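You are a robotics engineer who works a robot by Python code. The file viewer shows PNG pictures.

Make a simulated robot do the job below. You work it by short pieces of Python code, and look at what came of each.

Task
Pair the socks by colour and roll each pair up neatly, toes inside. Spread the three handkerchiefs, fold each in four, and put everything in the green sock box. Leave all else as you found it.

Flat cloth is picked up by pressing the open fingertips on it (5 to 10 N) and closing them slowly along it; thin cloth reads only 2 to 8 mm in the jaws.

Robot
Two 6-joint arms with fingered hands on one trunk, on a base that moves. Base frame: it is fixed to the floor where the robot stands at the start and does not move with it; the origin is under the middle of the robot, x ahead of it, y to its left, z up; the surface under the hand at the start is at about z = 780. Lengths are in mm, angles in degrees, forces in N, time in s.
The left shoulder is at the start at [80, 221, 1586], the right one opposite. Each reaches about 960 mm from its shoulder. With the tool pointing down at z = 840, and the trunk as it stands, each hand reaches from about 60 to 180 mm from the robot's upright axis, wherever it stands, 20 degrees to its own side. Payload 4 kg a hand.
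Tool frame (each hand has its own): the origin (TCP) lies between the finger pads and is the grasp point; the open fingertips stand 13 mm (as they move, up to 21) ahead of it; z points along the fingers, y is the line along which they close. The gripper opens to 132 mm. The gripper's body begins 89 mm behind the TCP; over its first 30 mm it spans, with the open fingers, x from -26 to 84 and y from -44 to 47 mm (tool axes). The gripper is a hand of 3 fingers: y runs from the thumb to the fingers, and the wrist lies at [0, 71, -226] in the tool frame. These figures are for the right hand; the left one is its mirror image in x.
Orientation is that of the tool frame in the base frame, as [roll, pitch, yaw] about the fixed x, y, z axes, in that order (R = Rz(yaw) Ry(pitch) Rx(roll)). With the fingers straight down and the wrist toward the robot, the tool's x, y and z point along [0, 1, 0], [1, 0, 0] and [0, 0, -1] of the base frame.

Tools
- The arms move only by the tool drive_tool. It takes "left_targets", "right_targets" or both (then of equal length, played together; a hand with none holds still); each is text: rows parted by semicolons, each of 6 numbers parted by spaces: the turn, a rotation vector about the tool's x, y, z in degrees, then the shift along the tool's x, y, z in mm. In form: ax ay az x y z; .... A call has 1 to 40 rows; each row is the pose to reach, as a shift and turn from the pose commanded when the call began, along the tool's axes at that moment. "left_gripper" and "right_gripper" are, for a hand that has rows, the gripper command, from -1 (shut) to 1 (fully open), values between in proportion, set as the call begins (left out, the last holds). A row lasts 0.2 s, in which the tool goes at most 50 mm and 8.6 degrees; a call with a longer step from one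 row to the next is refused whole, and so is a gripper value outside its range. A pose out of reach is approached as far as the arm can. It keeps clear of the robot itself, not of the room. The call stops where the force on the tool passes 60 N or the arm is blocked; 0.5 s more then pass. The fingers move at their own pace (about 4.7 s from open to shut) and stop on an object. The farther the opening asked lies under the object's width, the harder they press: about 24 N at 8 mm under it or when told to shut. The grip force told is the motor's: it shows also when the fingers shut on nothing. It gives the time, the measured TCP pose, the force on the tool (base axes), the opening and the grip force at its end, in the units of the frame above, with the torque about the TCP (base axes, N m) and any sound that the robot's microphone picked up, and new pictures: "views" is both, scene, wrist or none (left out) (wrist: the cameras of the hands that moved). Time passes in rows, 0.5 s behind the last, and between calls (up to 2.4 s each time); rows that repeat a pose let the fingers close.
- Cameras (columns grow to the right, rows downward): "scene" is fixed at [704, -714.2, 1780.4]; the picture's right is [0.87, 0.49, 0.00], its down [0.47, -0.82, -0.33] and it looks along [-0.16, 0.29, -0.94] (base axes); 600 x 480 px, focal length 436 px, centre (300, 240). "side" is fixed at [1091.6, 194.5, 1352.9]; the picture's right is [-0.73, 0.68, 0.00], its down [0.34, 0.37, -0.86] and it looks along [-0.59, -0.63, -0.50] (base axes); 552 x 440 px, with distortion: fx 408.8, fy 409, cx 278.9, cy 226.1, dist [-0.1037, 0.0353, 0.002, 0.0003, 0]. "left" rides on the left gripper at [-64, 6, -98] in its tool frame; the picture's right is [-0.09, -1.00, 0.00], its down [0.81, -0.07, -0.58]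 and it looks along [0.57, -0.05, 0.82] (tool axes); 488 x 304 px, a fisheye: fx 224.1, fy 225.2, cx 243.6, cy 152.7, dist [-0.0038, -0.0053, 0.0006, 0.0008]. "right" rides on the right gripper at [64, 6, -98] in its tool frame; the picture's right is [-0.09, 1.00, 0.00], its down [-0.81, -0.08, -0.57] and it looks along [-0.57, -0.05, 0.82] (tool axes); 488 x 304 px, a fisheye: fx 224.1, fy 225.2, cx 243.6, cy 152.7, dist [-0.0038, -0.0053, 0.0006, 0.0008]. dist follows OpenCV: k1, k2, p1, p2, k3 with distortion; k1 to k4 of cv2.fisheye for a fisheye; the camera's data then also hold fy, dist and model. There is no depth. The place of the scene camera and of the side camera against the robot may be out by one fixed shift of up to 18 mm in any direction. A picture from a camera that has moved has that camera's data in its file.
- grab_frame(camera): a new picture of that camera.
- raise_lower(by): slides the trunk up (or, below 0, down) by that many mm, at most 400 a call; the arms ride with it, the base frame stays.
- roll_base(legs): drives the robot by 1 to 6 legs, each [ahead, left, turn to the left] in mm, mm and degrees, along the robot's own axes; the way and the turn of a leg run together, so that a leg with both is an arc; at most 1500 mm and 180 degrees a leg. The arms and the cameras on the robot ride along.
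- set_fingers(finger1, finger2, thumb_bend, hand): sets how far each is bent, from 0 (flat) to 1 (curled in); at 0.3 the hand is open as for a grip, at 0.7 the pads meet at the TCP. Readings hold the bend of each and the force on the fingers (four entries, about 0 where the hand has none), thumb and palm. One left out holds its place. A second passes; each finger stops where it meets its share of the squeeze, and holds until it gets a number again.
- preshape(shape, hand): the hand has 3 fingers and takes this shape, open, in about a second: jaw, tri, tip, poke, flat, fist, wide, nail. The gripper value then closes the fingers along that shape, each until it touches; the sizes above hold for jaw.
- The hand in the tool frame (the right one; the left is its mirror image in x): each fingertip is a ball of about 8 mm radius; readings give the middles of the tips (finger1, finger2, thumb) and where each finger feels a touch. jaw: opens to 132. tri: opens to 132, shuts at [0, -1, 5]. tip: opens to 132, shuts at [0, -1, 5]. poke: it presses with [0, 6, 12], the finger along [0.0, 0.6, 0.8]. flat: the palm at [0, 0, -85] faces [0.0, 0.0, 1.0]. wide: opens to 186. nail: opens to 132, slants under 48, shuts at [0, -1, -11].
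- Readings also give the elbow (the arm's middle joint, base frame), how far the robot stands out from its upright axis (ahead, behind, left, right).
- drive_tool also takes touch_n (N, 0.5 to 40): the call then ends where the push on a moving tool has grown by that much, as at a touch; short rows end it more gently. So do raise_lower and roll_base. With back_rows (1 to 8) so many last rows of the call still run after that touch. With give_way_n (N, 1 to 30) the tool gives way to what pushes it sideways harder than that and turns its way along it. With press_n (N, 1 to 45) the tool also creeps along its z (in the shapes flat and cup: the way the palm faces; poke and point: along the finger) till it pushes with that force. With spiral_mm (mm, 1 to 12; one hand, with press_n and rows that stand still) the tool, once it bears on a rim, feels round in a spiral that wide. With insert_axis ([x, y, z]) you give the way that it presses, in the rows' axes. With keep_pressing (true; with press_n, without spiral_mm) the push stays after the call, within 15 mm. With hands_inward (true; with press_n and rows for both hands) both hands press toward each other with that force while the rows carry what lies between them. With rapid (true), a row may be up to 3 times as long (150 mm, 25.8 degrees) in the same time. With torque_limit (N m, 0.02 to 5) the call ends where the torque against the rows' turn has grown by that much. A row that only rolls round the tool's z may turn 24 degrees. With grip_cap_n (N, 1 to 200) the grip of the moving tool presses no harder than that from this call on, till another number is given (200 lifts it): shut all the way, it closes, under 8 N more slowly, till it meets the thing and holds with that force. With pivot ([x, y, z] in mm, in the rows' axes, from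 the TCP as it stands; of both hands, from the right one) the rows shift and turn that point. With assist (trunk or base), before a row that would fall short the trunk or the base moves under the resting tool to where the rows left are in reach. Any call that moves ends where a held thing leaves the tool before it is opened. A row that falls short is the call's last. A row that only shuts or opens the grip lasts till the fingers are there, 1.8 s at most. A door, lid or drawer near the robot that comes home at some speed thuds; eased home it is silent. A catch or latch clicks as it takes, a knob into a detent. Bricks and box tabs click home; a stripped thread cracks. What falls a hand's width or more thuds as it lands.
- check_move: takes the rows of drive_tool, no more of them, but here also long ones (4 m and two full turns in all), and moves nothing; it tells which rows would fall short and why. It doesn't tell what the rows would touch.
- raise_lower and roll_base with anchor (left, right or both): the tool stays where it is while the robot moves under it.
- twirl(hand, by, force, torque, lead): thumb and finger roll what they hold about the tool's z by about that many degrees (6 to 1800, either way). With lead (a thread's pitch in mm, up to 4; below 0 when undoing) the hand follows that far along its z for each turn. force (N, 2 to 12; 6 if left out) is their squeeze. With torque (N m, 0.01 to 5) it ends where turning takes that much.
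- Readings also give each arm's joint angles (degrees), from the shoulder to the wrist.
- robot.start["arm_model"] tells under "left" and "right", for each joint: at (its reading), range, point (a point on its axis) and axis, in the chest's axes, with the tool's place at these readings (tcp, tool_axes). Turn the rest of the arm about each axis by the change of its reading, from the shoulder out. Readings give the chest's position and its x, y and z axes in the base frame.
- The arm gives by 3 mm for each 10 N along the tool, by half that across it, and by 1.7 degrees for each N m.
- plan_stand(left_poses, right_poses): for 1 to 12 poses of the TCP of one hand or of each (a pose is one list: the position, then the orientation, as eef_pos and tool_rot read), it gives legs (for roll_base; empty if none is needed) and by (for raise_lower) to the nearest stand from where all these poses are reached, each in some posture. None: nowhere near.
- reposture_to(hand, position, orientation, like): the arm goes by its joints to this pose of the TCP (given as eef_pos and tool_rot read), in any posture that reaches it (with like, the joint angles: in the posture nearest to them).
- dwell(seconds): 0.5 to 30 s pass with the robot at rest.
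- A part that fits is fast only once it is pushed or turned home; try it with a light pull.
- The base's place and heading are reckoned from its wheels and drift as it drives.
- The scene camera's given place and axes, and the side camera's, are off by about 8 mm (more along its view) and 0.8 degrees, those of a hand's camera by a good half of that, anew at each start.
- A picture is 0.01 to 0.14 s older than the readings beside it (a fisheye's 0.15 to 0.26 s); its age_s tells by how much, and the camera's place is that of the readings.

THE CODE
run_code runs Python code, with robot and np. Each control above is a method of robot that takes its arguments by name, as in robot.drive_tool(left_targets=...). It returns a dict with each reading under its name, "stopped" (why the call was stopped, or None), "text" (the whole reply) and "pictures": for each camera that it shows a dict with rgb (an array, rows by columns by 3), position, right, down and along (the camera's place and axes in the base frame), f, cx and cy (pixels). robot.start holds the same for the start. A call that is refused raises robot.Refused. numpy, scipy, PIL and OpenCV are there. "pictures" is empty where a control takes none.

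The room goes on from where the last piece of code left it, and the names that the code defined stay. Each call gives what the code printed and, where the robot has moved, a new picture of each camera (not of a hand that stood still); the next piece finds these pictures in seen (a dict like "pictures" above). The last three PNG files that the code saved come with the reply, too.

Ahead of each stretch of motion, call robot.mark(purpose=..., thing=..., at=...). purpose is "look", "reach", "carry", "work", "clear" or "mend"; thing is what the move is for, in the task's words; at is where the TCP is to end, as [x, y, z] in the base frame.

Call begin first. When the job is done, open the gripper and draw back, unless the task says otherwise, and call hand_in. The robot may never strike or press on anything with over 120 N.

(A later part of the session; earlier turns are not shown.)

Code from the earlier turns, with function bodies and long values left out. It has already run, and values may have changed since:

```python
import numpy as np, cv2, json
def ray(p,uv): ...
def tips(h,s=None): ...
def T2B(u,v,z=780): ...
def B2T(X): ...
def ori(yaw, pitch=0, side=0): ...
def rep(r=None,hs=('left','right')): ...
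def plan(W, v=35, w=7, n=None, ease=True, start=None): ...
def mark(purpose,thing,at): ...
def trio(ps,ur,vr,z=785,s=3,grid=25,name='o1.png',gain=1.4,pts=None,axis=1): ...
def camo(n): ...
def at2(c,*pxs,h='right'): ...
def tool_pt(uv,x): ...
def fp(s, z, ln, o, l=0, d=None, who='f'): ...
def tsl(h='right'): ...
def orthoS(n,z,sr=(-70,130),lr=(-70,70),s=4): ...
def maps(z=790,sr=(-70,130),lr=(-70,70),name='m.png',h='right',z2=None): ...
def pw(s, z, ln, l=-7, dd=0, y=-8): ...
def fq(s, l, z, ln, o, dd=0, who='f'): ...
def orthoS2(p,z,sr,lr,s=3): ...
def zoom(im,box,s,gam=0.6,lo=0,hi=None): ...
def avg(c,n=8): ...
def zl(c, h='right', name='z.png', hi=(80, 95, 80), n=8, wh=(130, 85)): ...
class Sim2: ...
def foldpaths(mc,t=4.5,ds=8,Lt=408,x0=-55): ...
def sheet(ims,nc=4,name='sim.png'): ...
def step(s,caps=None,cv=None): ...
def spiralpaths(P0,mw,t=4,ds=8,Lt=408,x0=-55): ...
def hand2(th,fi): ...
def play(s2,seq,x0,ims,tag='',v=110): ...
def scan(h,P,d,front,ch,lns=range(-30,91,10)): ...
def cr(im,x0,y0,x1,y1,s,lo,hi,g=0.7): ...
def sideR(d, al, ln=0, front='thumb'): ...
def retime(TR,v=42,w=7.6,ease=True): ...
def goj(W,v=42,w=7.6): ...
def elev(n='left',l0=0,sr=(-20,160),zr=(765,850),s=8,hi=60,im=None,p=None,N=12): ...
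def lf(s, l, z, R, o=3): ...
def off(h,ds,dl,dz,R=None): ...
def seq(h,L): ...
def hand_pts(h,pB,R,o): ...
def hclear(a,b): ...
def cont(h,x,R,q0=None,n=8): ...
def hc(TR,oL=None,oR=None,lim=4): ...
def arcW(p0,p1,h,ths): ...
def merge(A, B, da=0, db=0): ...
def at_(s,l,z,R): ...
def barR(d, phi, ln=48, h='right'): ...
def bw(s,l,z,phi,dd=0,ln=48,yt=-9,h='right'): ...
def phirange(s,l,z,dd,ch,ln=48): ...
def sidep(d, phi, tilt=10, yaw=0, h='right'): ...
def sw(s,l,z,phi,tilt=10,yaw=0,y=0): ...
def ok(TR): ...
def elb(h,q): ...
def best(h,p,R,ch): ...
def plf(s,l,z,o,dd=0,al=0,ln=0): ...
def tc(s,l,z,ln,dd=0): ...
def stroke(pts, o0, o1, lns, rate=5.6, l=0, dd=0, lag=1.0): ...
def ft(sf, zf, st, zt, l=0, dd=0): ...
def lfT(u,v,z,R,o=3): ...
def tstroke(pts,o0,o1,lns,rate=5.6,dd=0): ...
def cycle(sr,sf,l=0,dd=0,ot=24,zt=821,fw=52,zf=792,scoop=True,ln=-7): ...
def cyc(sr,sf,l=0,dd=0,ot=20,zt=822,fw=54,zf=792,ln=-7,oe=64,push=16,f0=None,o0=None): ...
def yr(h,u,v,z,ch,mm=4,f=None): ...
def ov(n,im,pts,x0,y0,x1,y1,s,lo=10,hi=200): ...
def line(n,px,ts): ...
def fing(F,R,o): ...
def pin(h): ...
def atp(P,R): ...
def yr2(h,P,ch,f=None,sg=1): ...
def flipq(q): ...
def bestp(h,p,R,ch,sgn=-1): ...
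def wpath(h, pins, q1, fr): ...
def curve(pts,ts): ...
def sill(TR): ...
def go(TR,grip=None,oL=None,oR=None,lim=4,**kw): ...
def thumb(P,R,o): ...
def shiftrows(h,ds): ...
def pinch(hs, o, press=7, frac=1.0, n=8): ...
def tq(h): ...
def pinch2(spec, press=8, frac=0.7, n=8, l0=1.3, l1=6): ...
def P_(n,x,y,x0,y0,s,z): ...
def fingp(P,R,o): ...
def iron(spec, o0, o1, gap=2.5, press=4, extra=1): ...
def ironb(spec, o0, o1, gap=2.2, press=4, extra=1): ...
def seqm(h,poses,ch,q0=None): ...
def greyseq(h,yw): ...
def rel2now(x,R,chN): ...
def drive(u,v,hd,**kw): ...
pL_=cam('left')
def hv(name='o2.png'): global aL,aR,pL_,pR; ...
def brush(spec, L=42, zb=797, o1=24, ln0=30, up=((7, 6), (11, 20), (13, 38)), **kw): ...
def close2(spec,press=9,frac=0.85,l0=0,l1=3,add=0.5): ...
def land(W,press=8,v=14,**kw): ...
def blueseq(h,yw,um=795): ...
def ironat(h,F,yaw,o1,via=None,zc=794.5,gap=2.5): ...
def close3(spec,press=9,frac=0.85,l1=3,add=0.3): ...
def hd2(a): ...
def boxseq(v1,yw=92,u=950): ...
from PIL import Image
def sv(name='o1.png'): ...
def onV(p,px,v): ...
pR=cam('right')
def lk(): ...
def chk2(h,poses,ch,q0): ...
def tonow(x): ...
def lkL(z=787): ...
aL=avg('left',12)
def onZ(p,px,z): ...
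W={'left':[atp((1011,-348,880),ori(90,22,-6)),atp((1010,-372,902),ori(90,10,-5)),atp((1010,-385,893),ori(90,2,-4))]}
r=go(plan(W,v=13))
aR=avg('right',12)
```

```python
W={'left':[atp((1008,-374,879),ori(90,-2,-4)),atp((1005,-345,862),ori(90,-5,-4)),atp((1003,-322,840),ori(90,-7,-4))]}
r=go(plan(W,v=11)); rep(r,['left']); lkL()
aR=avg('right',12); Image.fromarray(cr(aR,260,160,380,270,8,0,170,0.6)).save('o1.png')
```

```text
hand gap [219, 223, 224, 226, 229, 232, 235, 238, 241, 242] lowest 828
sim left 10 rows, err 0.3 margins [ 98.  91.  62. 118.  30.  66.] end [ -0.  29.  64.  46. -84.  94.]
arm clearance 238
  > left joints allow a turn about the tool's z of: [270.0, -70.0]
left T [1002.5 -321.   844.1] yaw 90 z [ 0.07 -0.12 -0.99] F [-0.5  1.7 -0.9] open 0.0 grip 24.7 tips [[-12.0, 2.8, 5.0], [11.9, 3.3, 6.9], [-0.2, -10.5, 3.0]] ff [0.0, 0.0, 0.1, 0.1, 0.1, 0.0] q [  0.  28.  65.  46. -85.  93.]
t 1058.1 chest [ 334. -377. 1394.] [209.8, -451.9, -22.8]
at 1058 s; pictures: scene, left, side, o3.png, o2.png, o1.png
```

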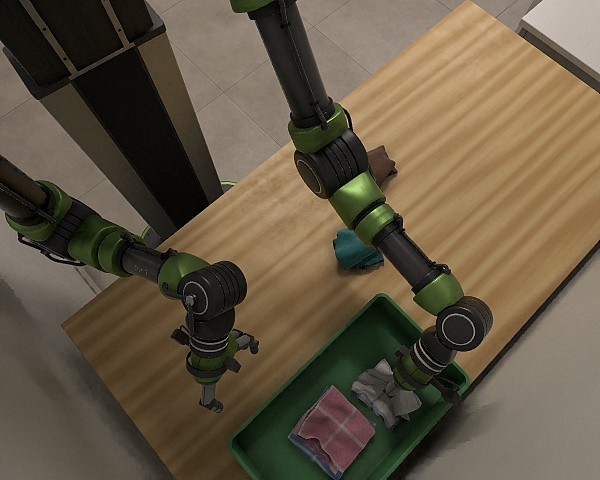

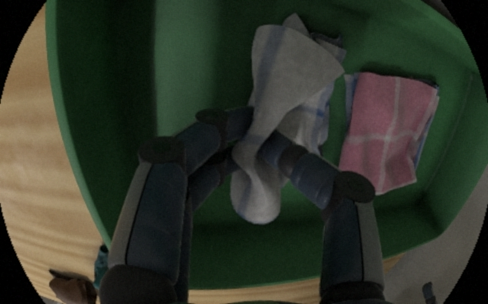

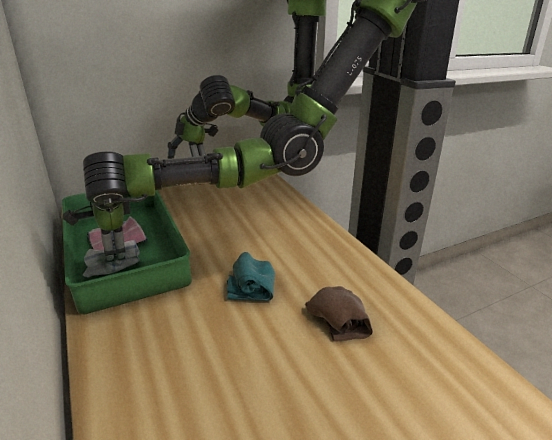

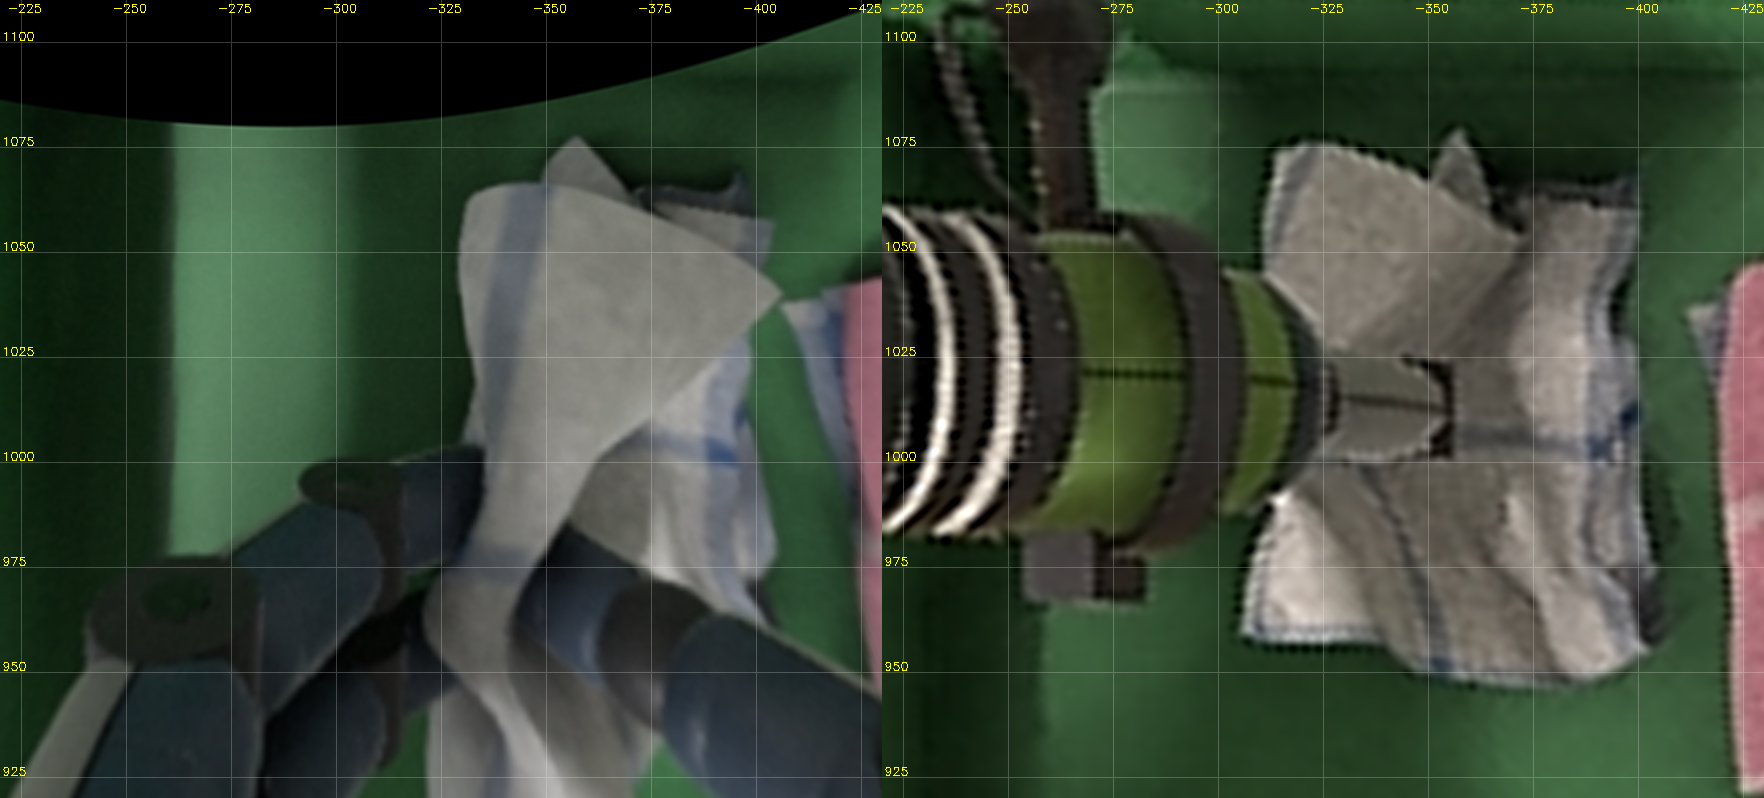

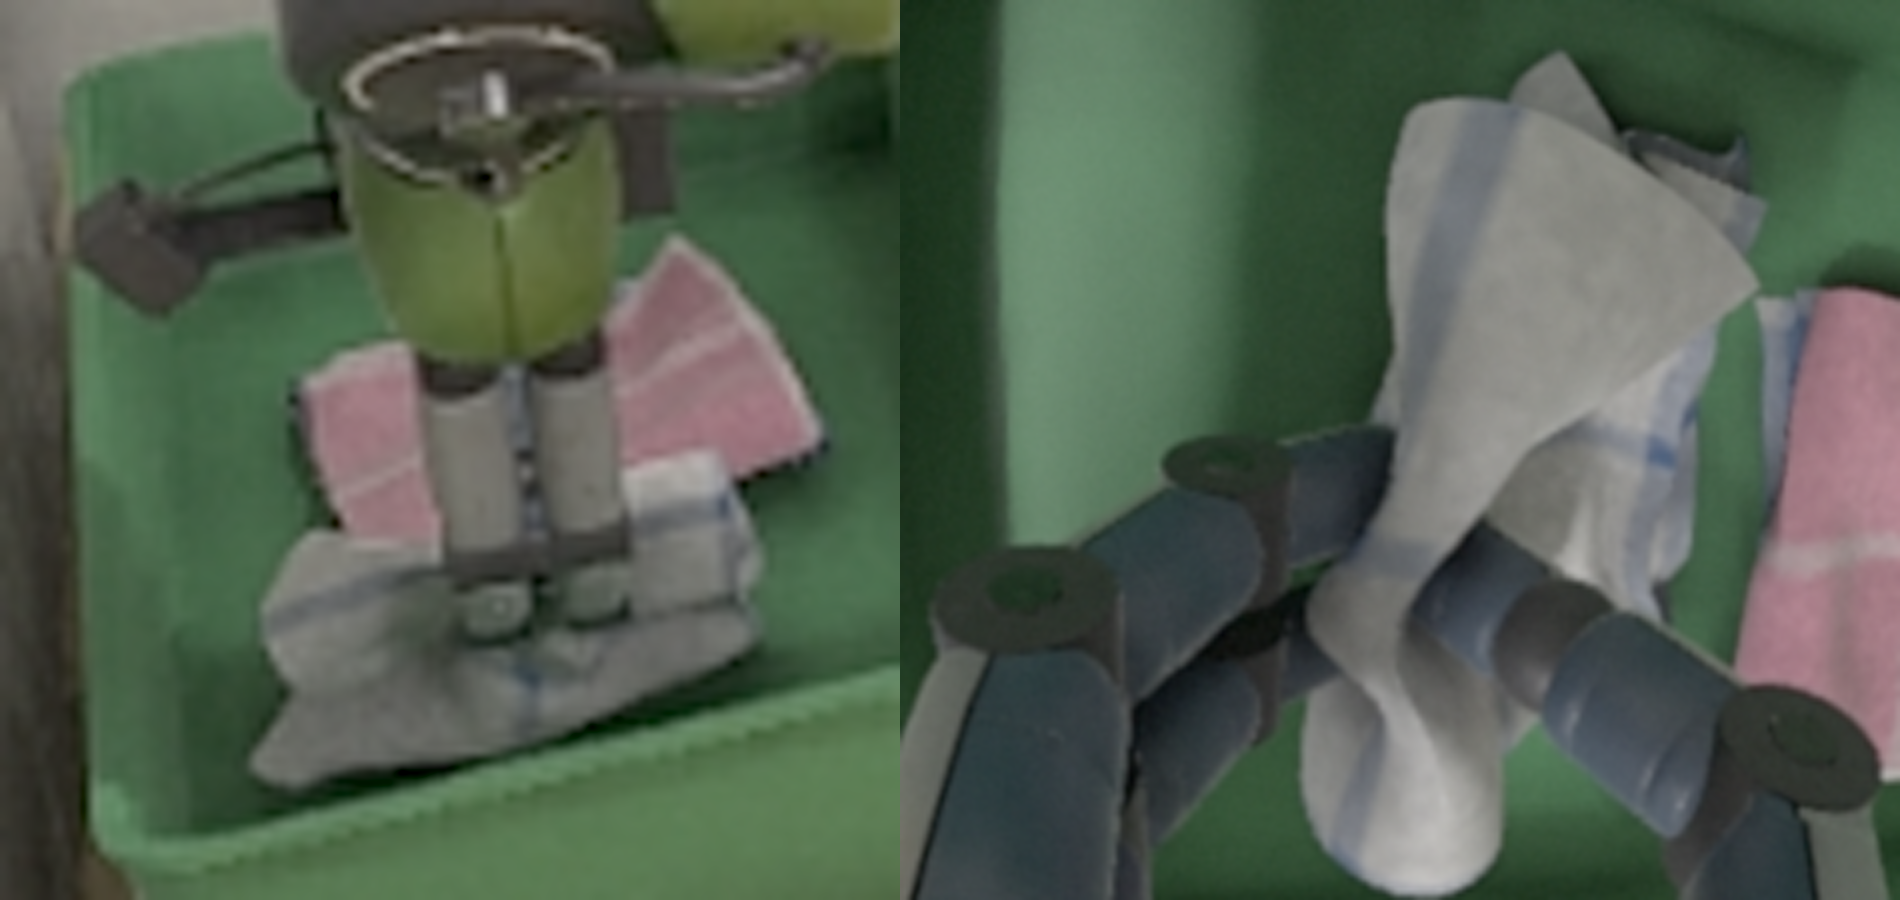

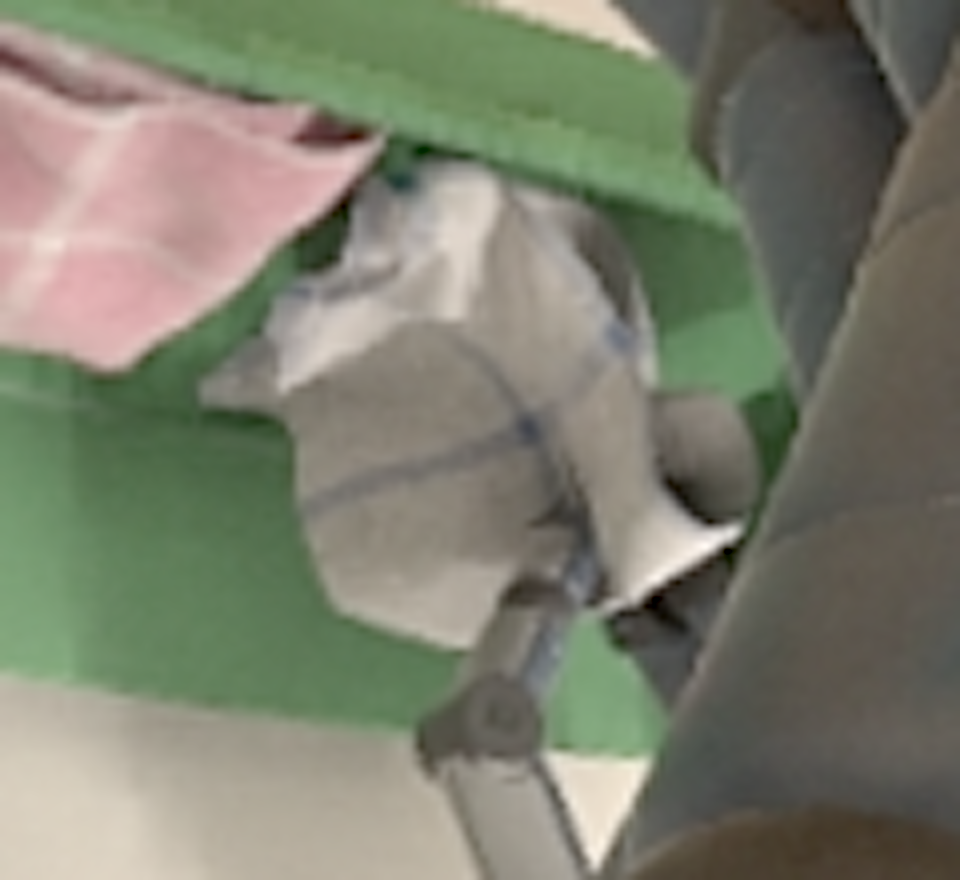

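```python
W={'left':[atp((1003,-322,822),ori(90,-9,-4)),atp((1003,-328,802),ori(90,-10,-4))]}
r=go(plan(W,v=8)); rep(r,['left']); lkL()
aR=avg('right',12); Image.fromarray(cr(aR,260,160,380,270,8,0,170,0.6)).save('o1.png')
```

```text
hand gap [242, 243, 244, 243, 242, 240, 239] lowest 790
sim left 7 rows, err 0.1 margins [106.  94.  53. 114.  31.  79.] end [  0.  30.  55.  50. -79.  87.]
arm clearance 290
  > left joints allow a turn about the tool's z of: [60.0, -70.0]
left T [1002.9 -327.4  806.7] yaw 90 z [ 0.07 -0.17 -0.98] F [-0.5  1.8 -0.3] open 0.0 grip 23.8 tips [[-12.0, 2.8, 5.0], [11.9, 3.3, 6.9], [-0.2, -10.5, 3.0]] ff [0.0, 0.0, 0.0, 0.0, 0.0, 0.0] q [  0.  29.  56.  50. -79.  87.]
t 1059.9 chest [ 334. -377. 1394.] [209.8, -451.9, -22.8]
at 1060 s; pictures: scene, left, side, o3.png, o2.png, o1.png
```

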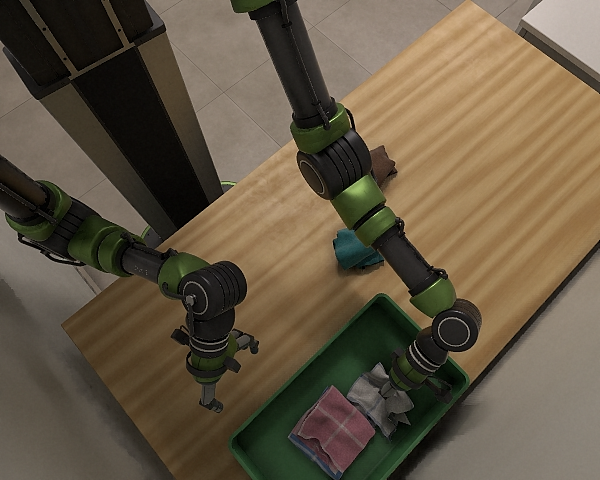

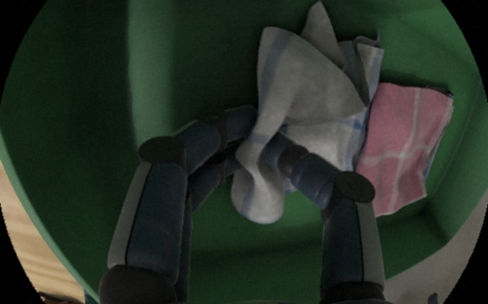

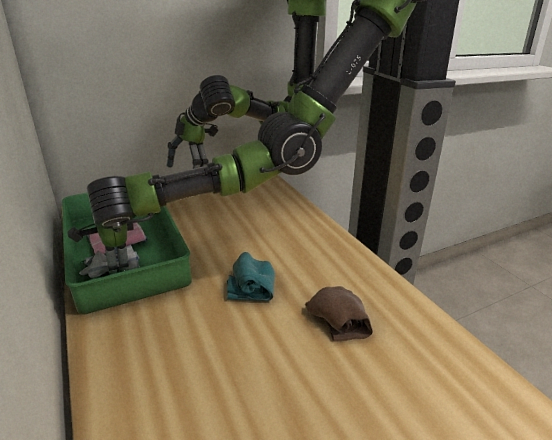

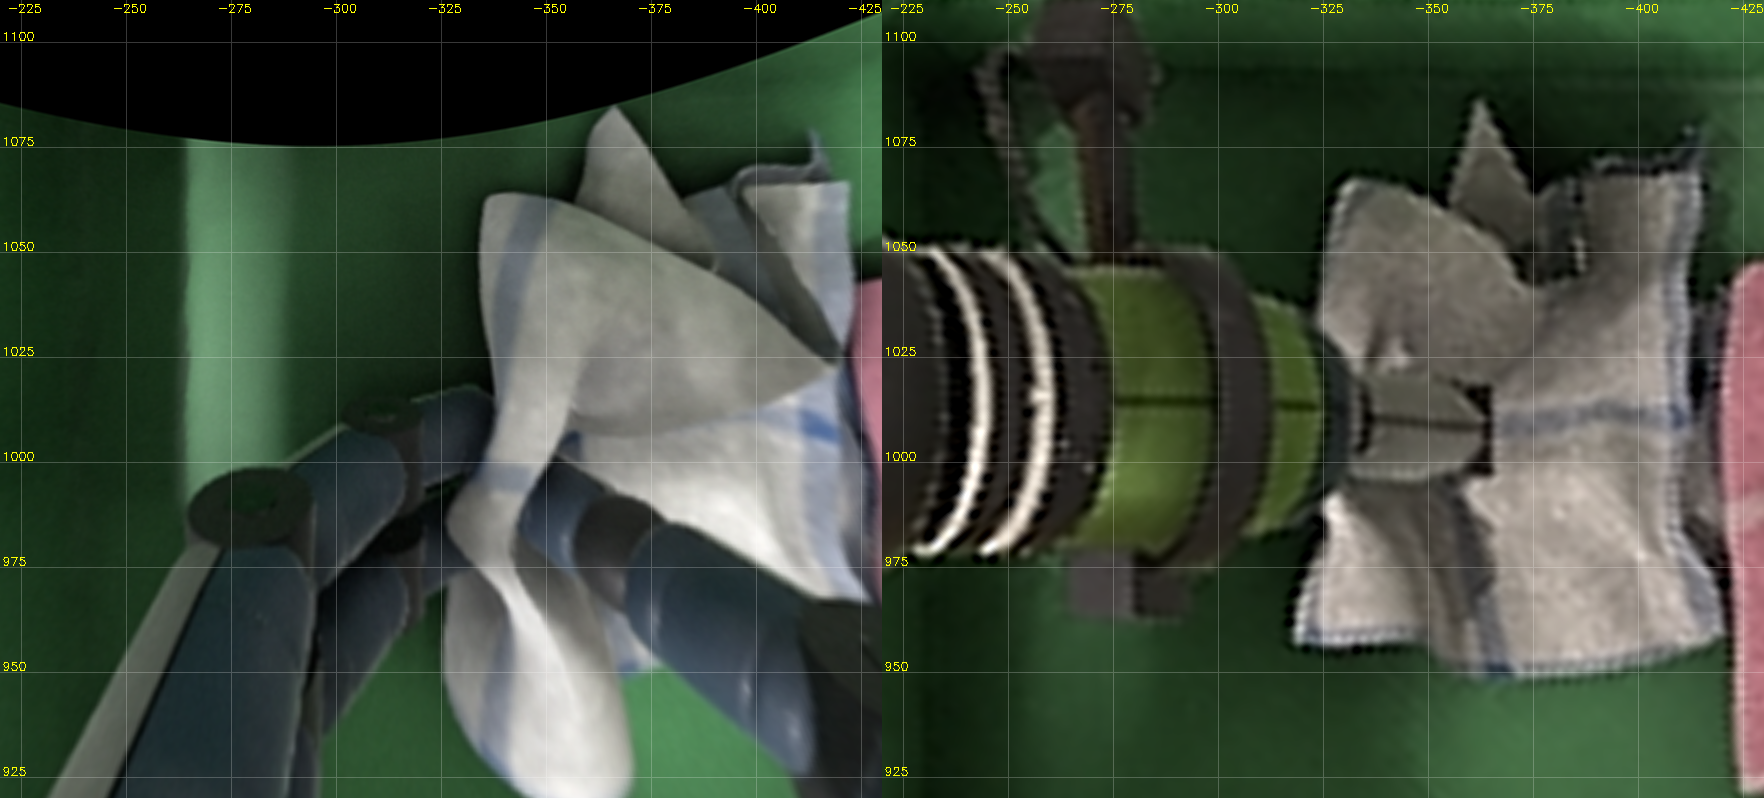

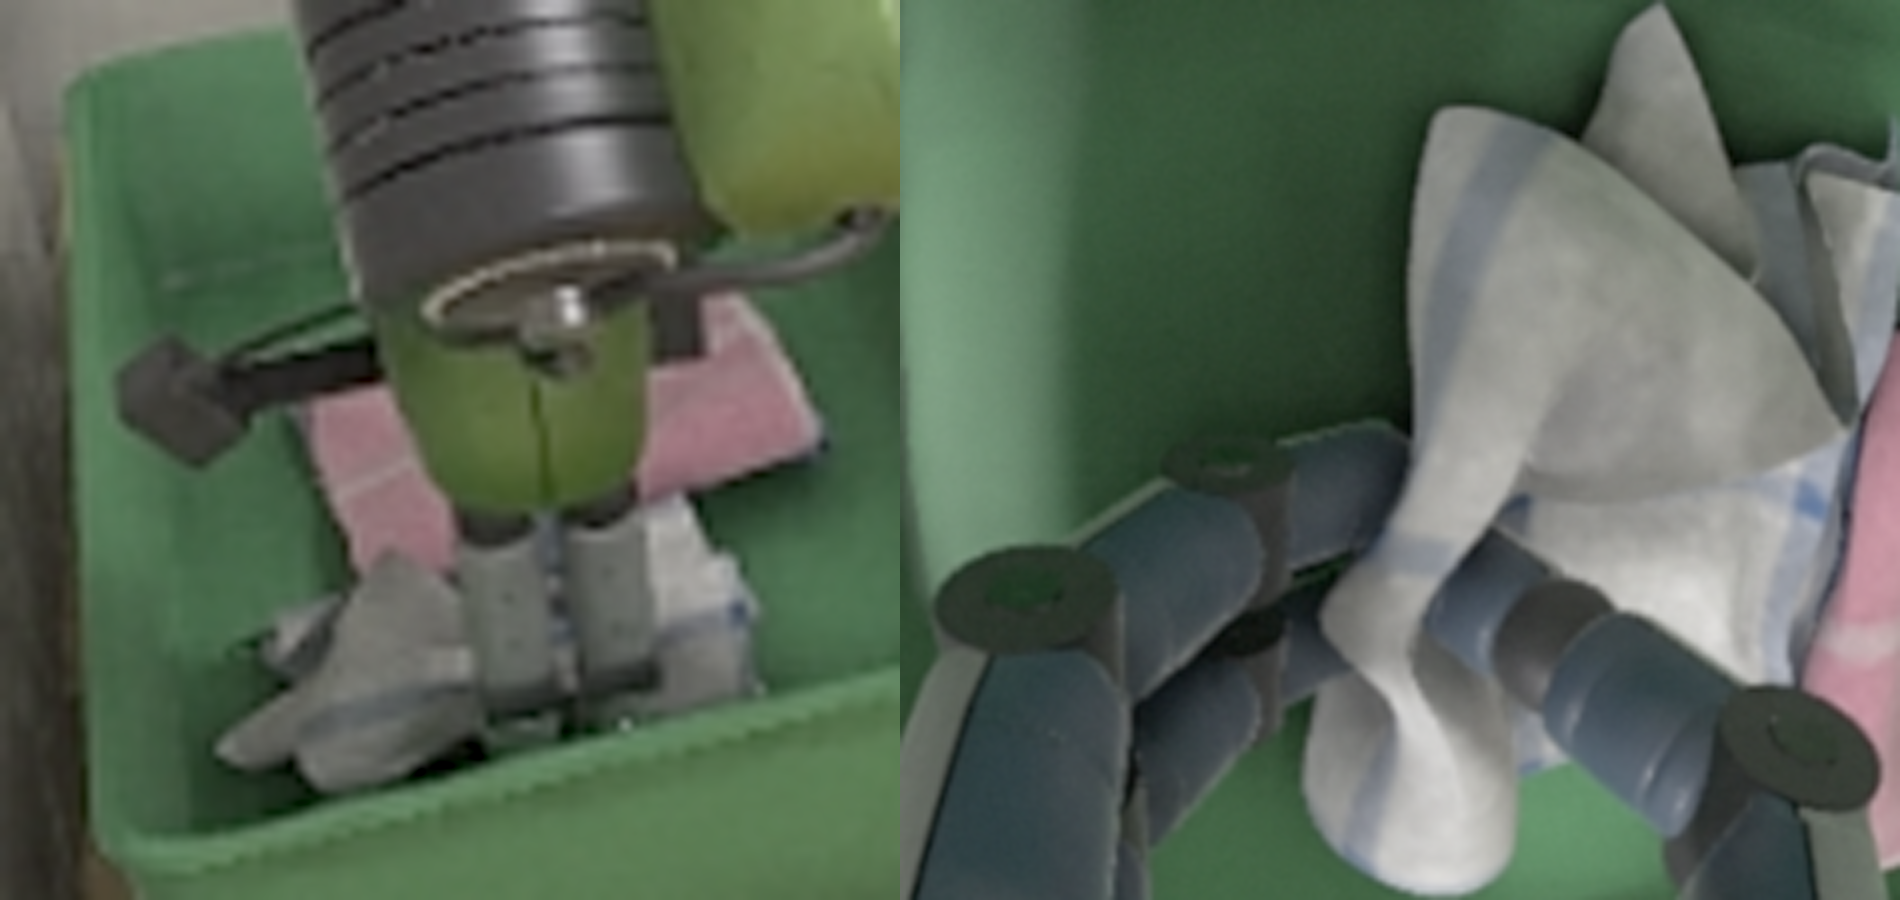

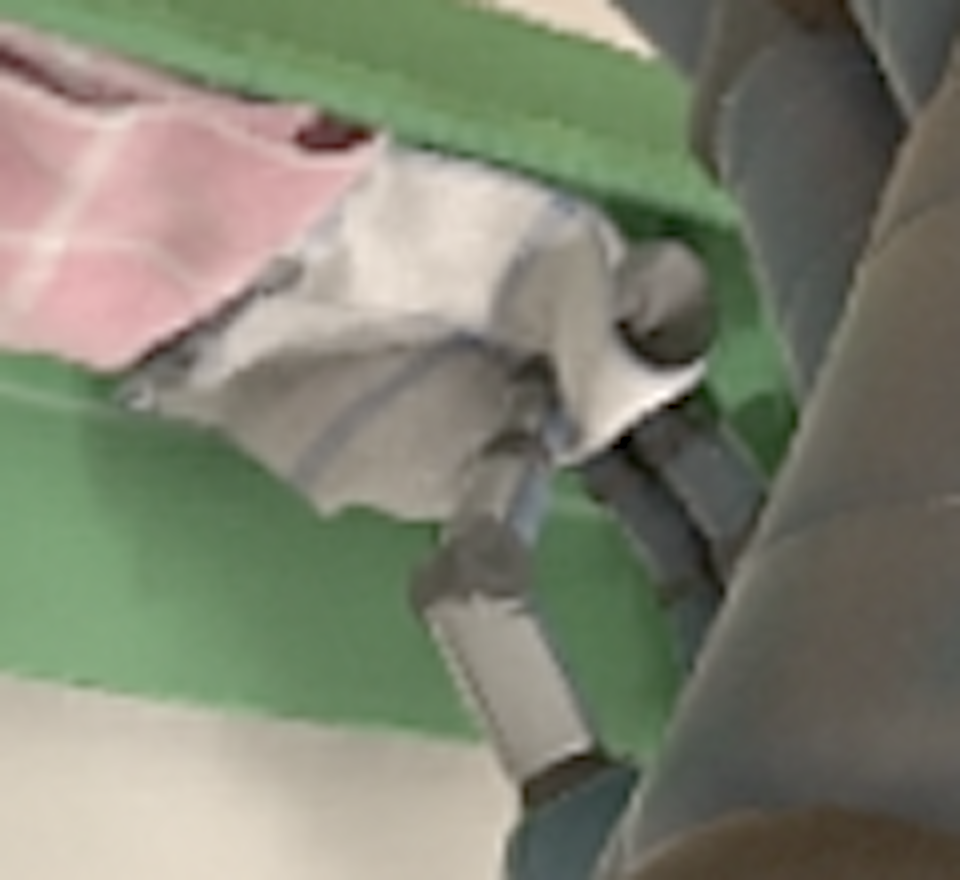

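```python
ps=camo('side'); pc=camo('scene')
print([onZ(ps,(55+220/9-.45,190+750/9-.45),z) for z in (787,800,815)])
print([onZ(pL_,(130+(1662-900)/4-.4,2/4),z) for z in (787,800,815)])
A=avg('scene',24); aL=avg('left',20)
Image.fromarray(np.concatenate([cr(A,338,355,428,445,10,0,170,0.7),cr(aL,240,0,400,180,5,0,130,0.7)],1)).save('o1.png')
```

```text
[array([1087. , -374.3,  787. ]), array([1085. , -354.1,  800. ]), array([1082.7, -330.9,  815. ])]
[array([1084.8, -366.4,  787. ]), array([1082.1, -359.6,  800. ]), array([1078.9, -351.7,  815. ])]
at 1060 s; pictures: o1.png
```

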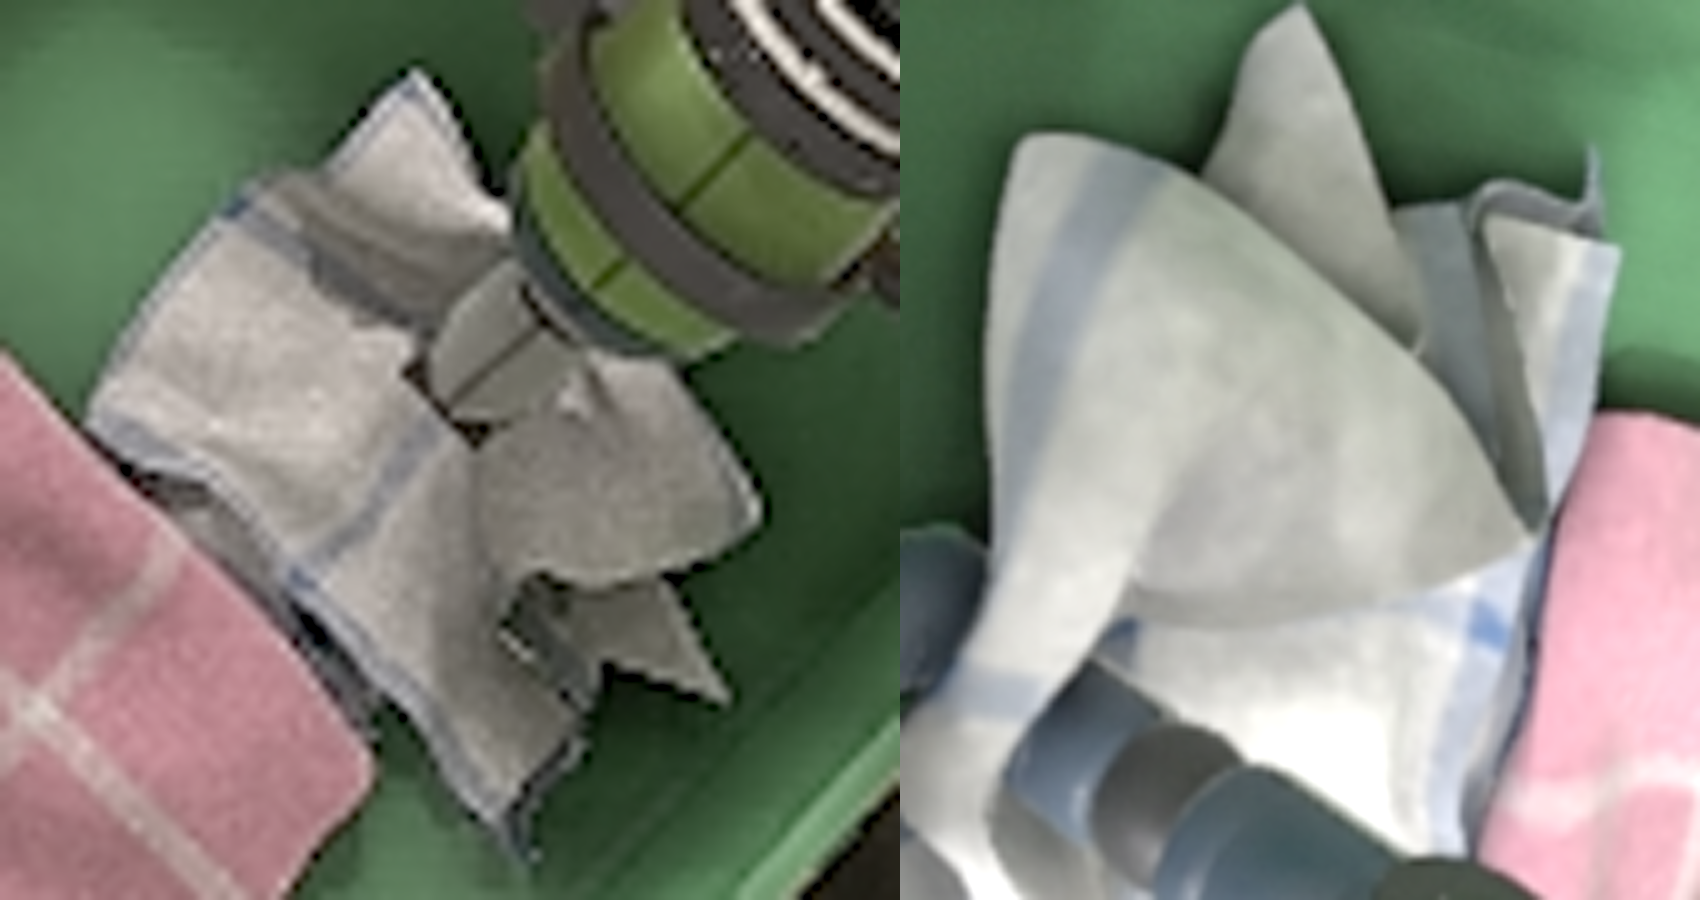

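```python
R=ori(90,-10,-4); T0=B2T(tips('left')[2]); print(T0)
TR={'left':[(T2B(*thumb(T0+np.array([0,dv,dz]),ori(90,ln,-4),o)[0]),ori(90,ln,-4)) for o,dv,dz,ln in ((0,0,0,-10),(5,0,0,-9),(11,0,0,-7),(17,0,0,-4),(22,1,0,-2),(28,2,0,0),(34,3,0,2),(39,4,0,3),(44,4,0,4),(44,4,3,4),(44,3,12,4),(44,0,26,4),(44,-4,38,4),(44,-6,43,4))]}
mark('clear','grey handkerchief',(1003,-312,850))
r=go(TR,grip={'left':44}); rep(r,['left']); lkL()
A=avg('scene',12)
Image.fromarray(np.concatenate([cr(A,338,345,438,445,9,0,170,0.7),cr(aL,170,0,395,225,4,0,150,0.7)],1)).save('o1.png')
```

```text
[1003.27889144 -338.27760184  805.58558925]
hand gap [238, 239, 238, 236, 236, 236, 236, 237, 237, 237, 237, 237, 236, 236] lowest 791
sim left 14 rows, err 0.2 margins [103.  94.  53. 114.  29.  73.] end [ -4.  29.  67.  35. -86.  99.]
arm clearance 270
  > left joints allow a turn about the tool's z of: [280.0, -60.0]
left T [1003.2 -314.7  854.1] yaw 90 z [ 0.07  0.06 -1.  ] F [-0.3  1.8 -0.6] open 44.2 grip 0.1 tips [[-11.9, 29.7, 5.3], [12.2, 29.0, 4.7], [0.4, -31.2, 3.7]] ff [0.0, 0.0, 0.1, 0.1, 0.0, 0.0] q [ -4.  29.  67.  35. -87.  99.]
t 1063.2 chest [ 334. -377. 1394.] [209.8, -451.9, -22.8]
at 1063 s; pictures: scene, left, side, o3.png, o2.png, o1.png
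```

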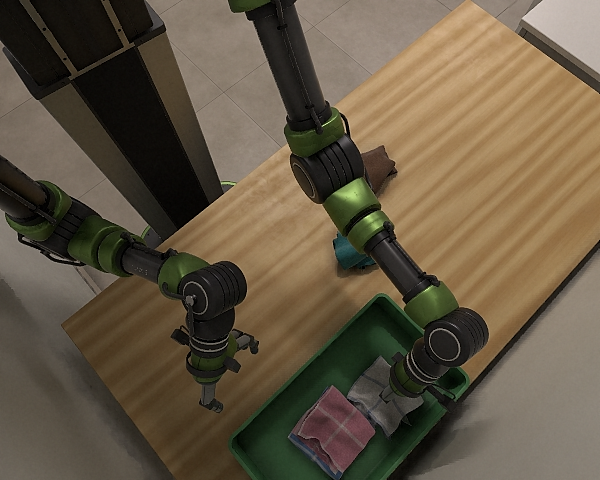

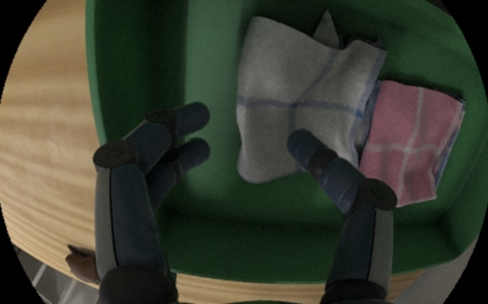

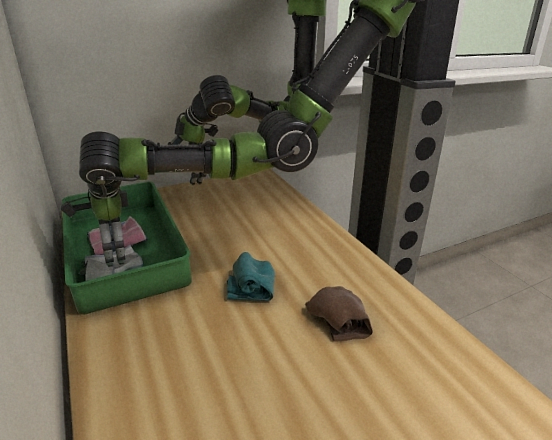

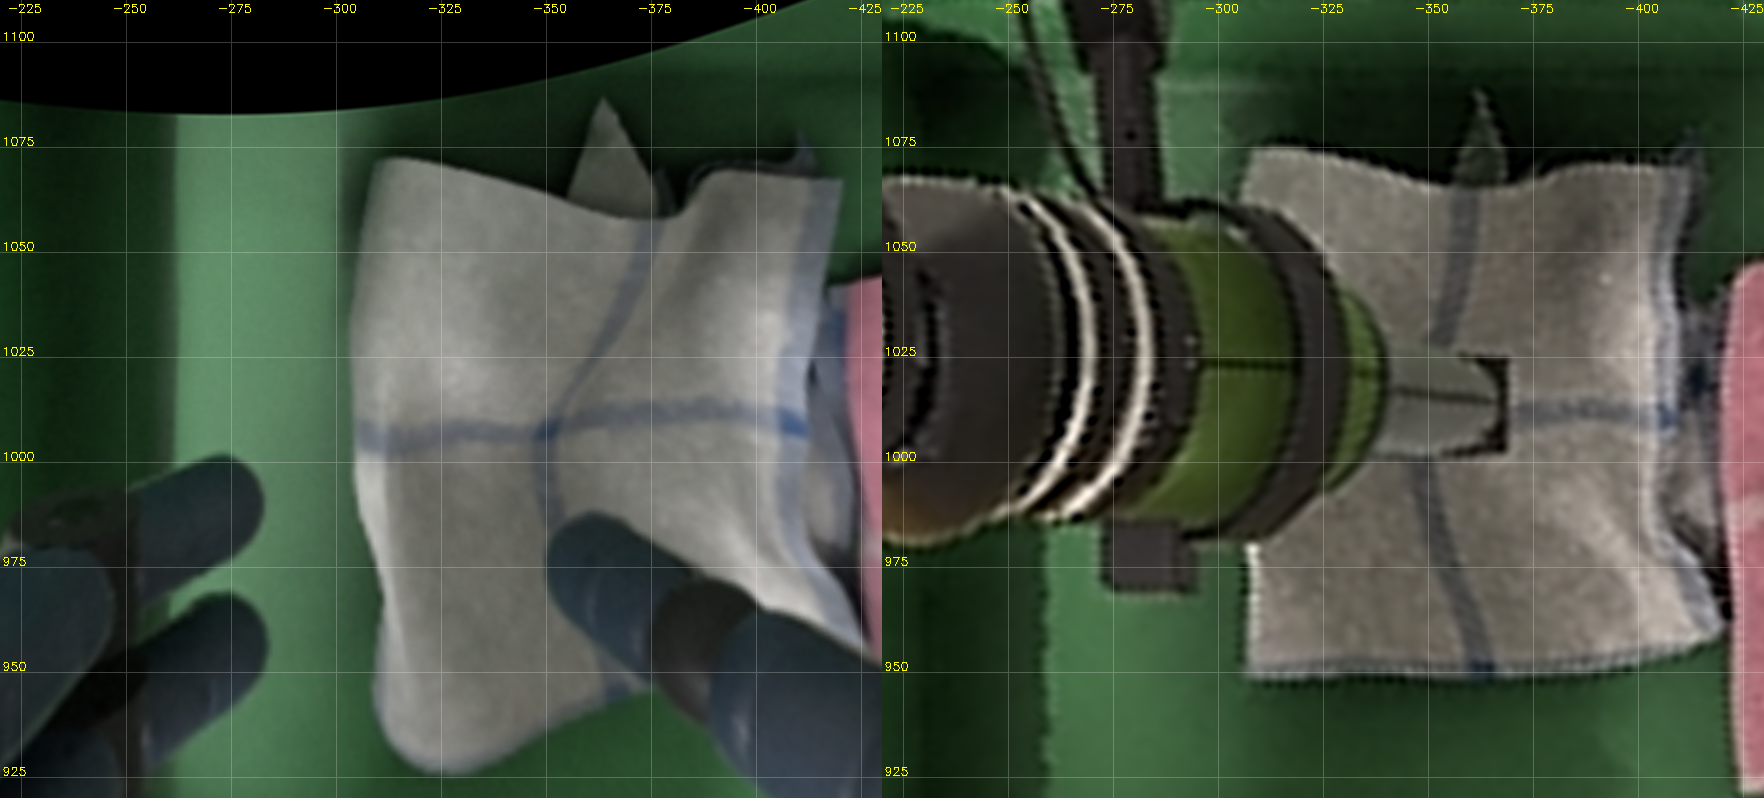

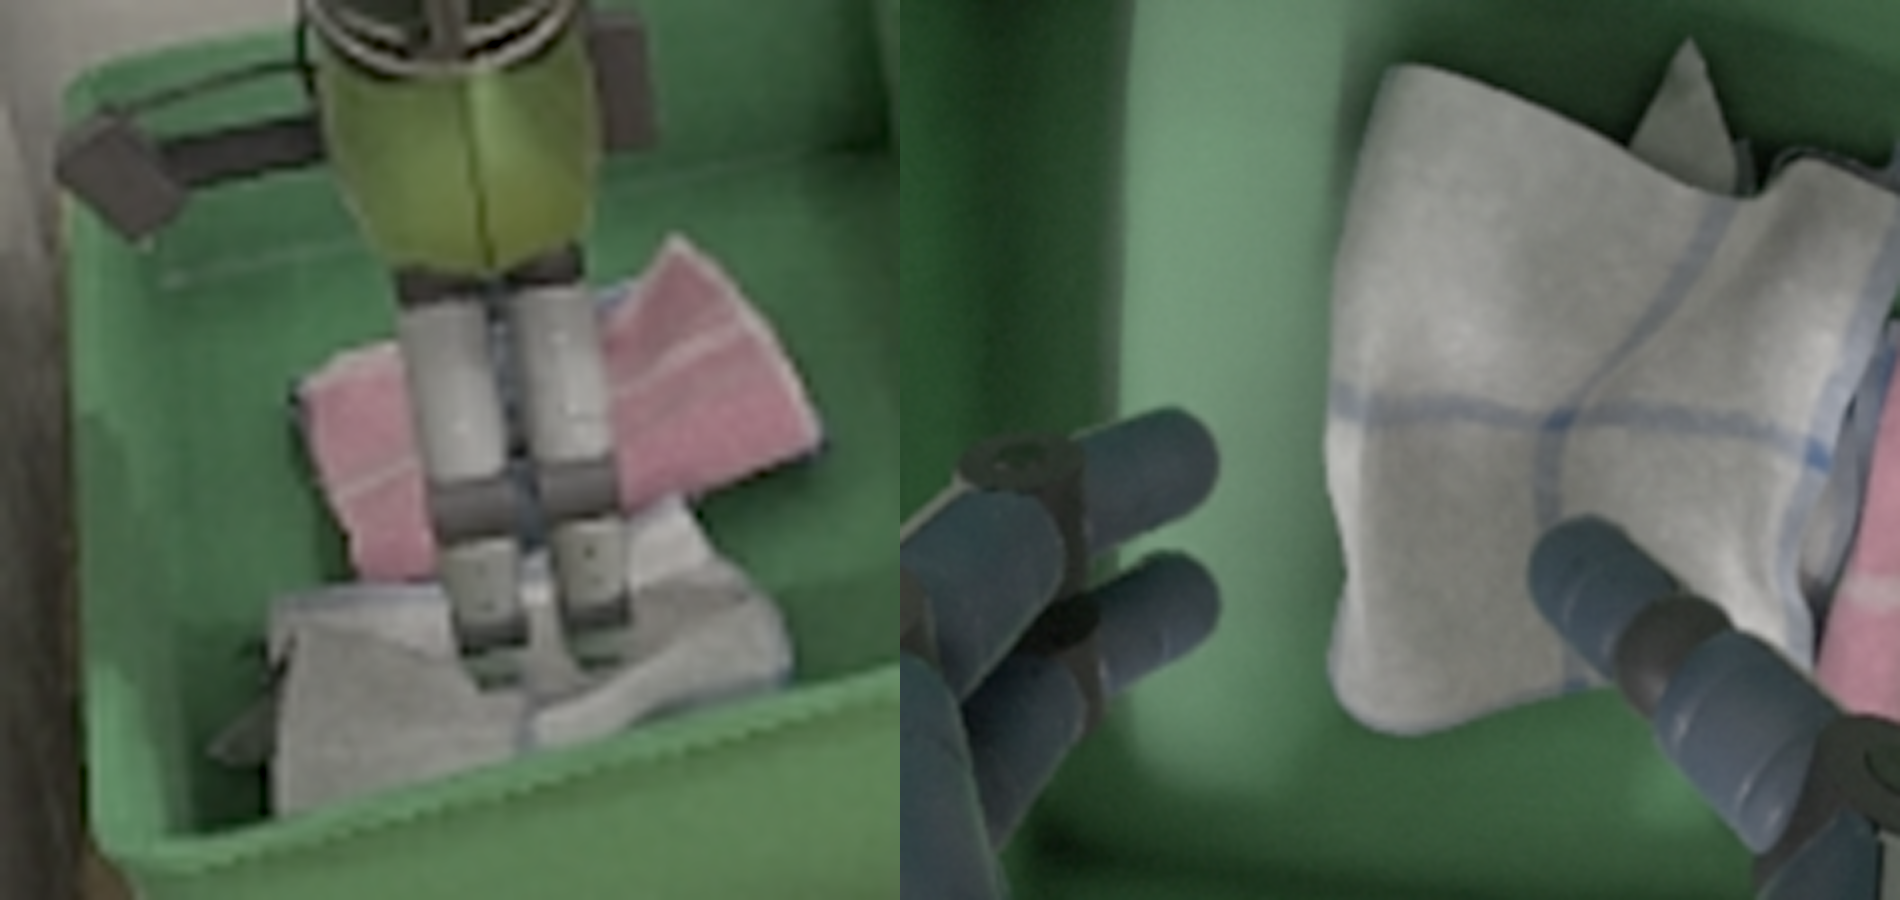

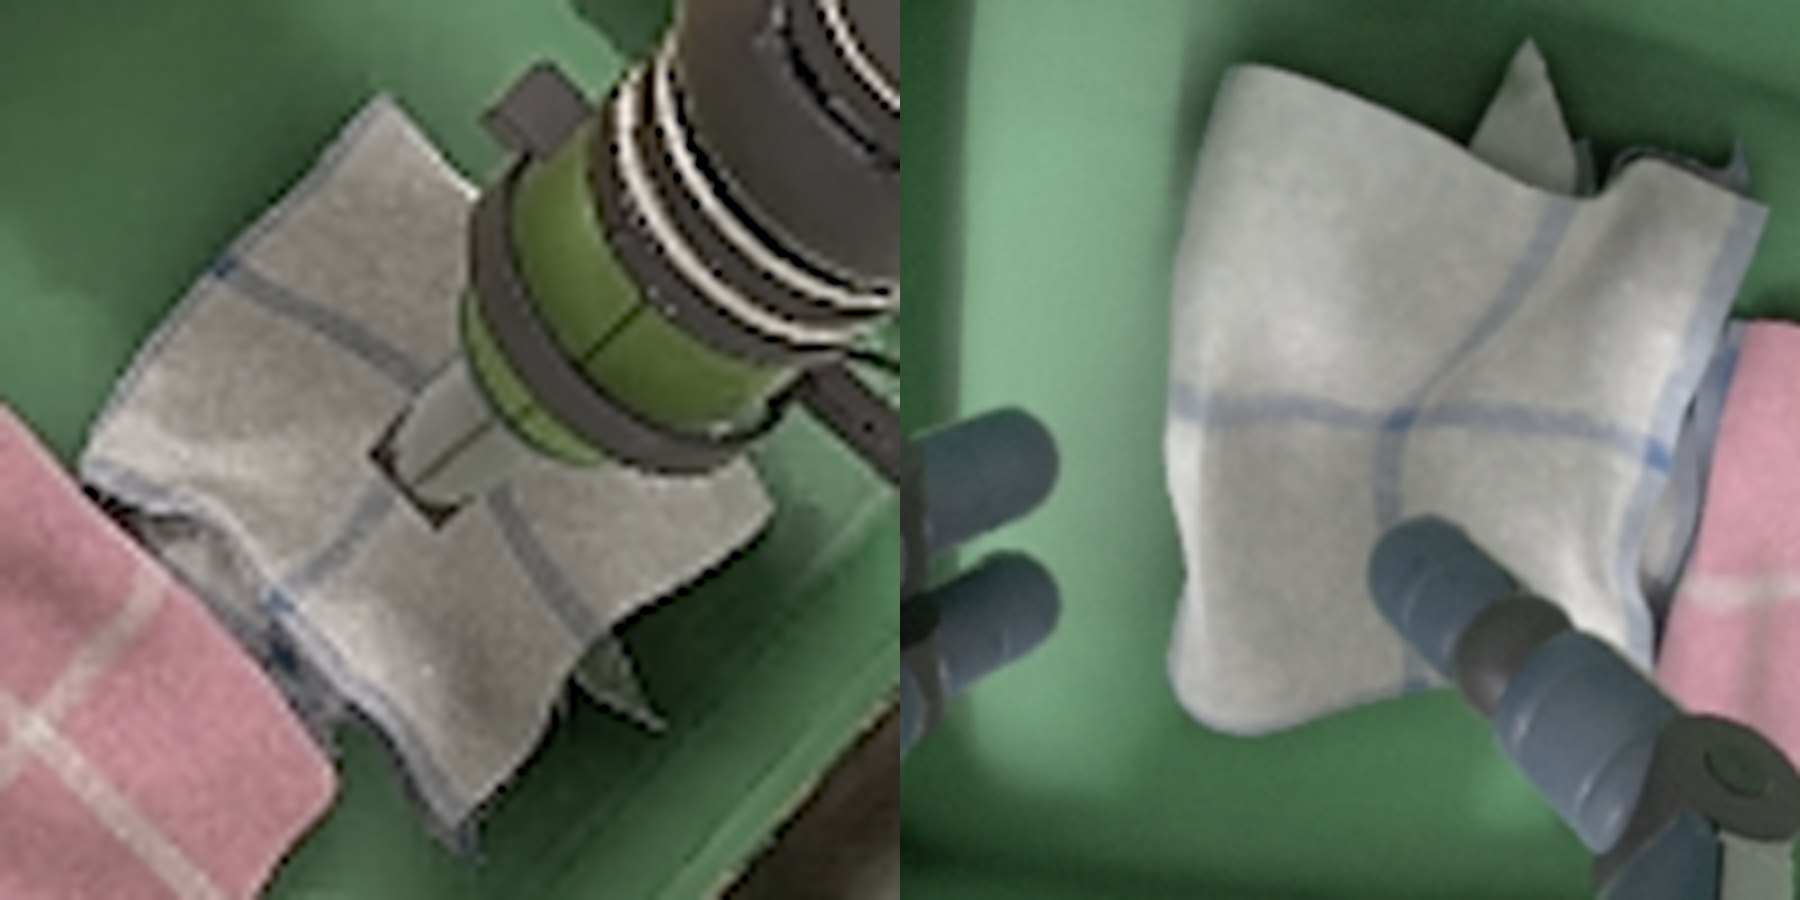

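```python
aR=avg('right',30); B=avg('side',24)
Image.fromarray(np.concatenate([cr(aR,265,160,365,245,10,0,150,0.7),cr(B,70,225,155,282,10,0,200,0.7)[:, :][np.r_[0:570,np.zeros(280,int)]]],1)).save('o1.png')
```

```text
at 1063 s; pictures: o1.png
```

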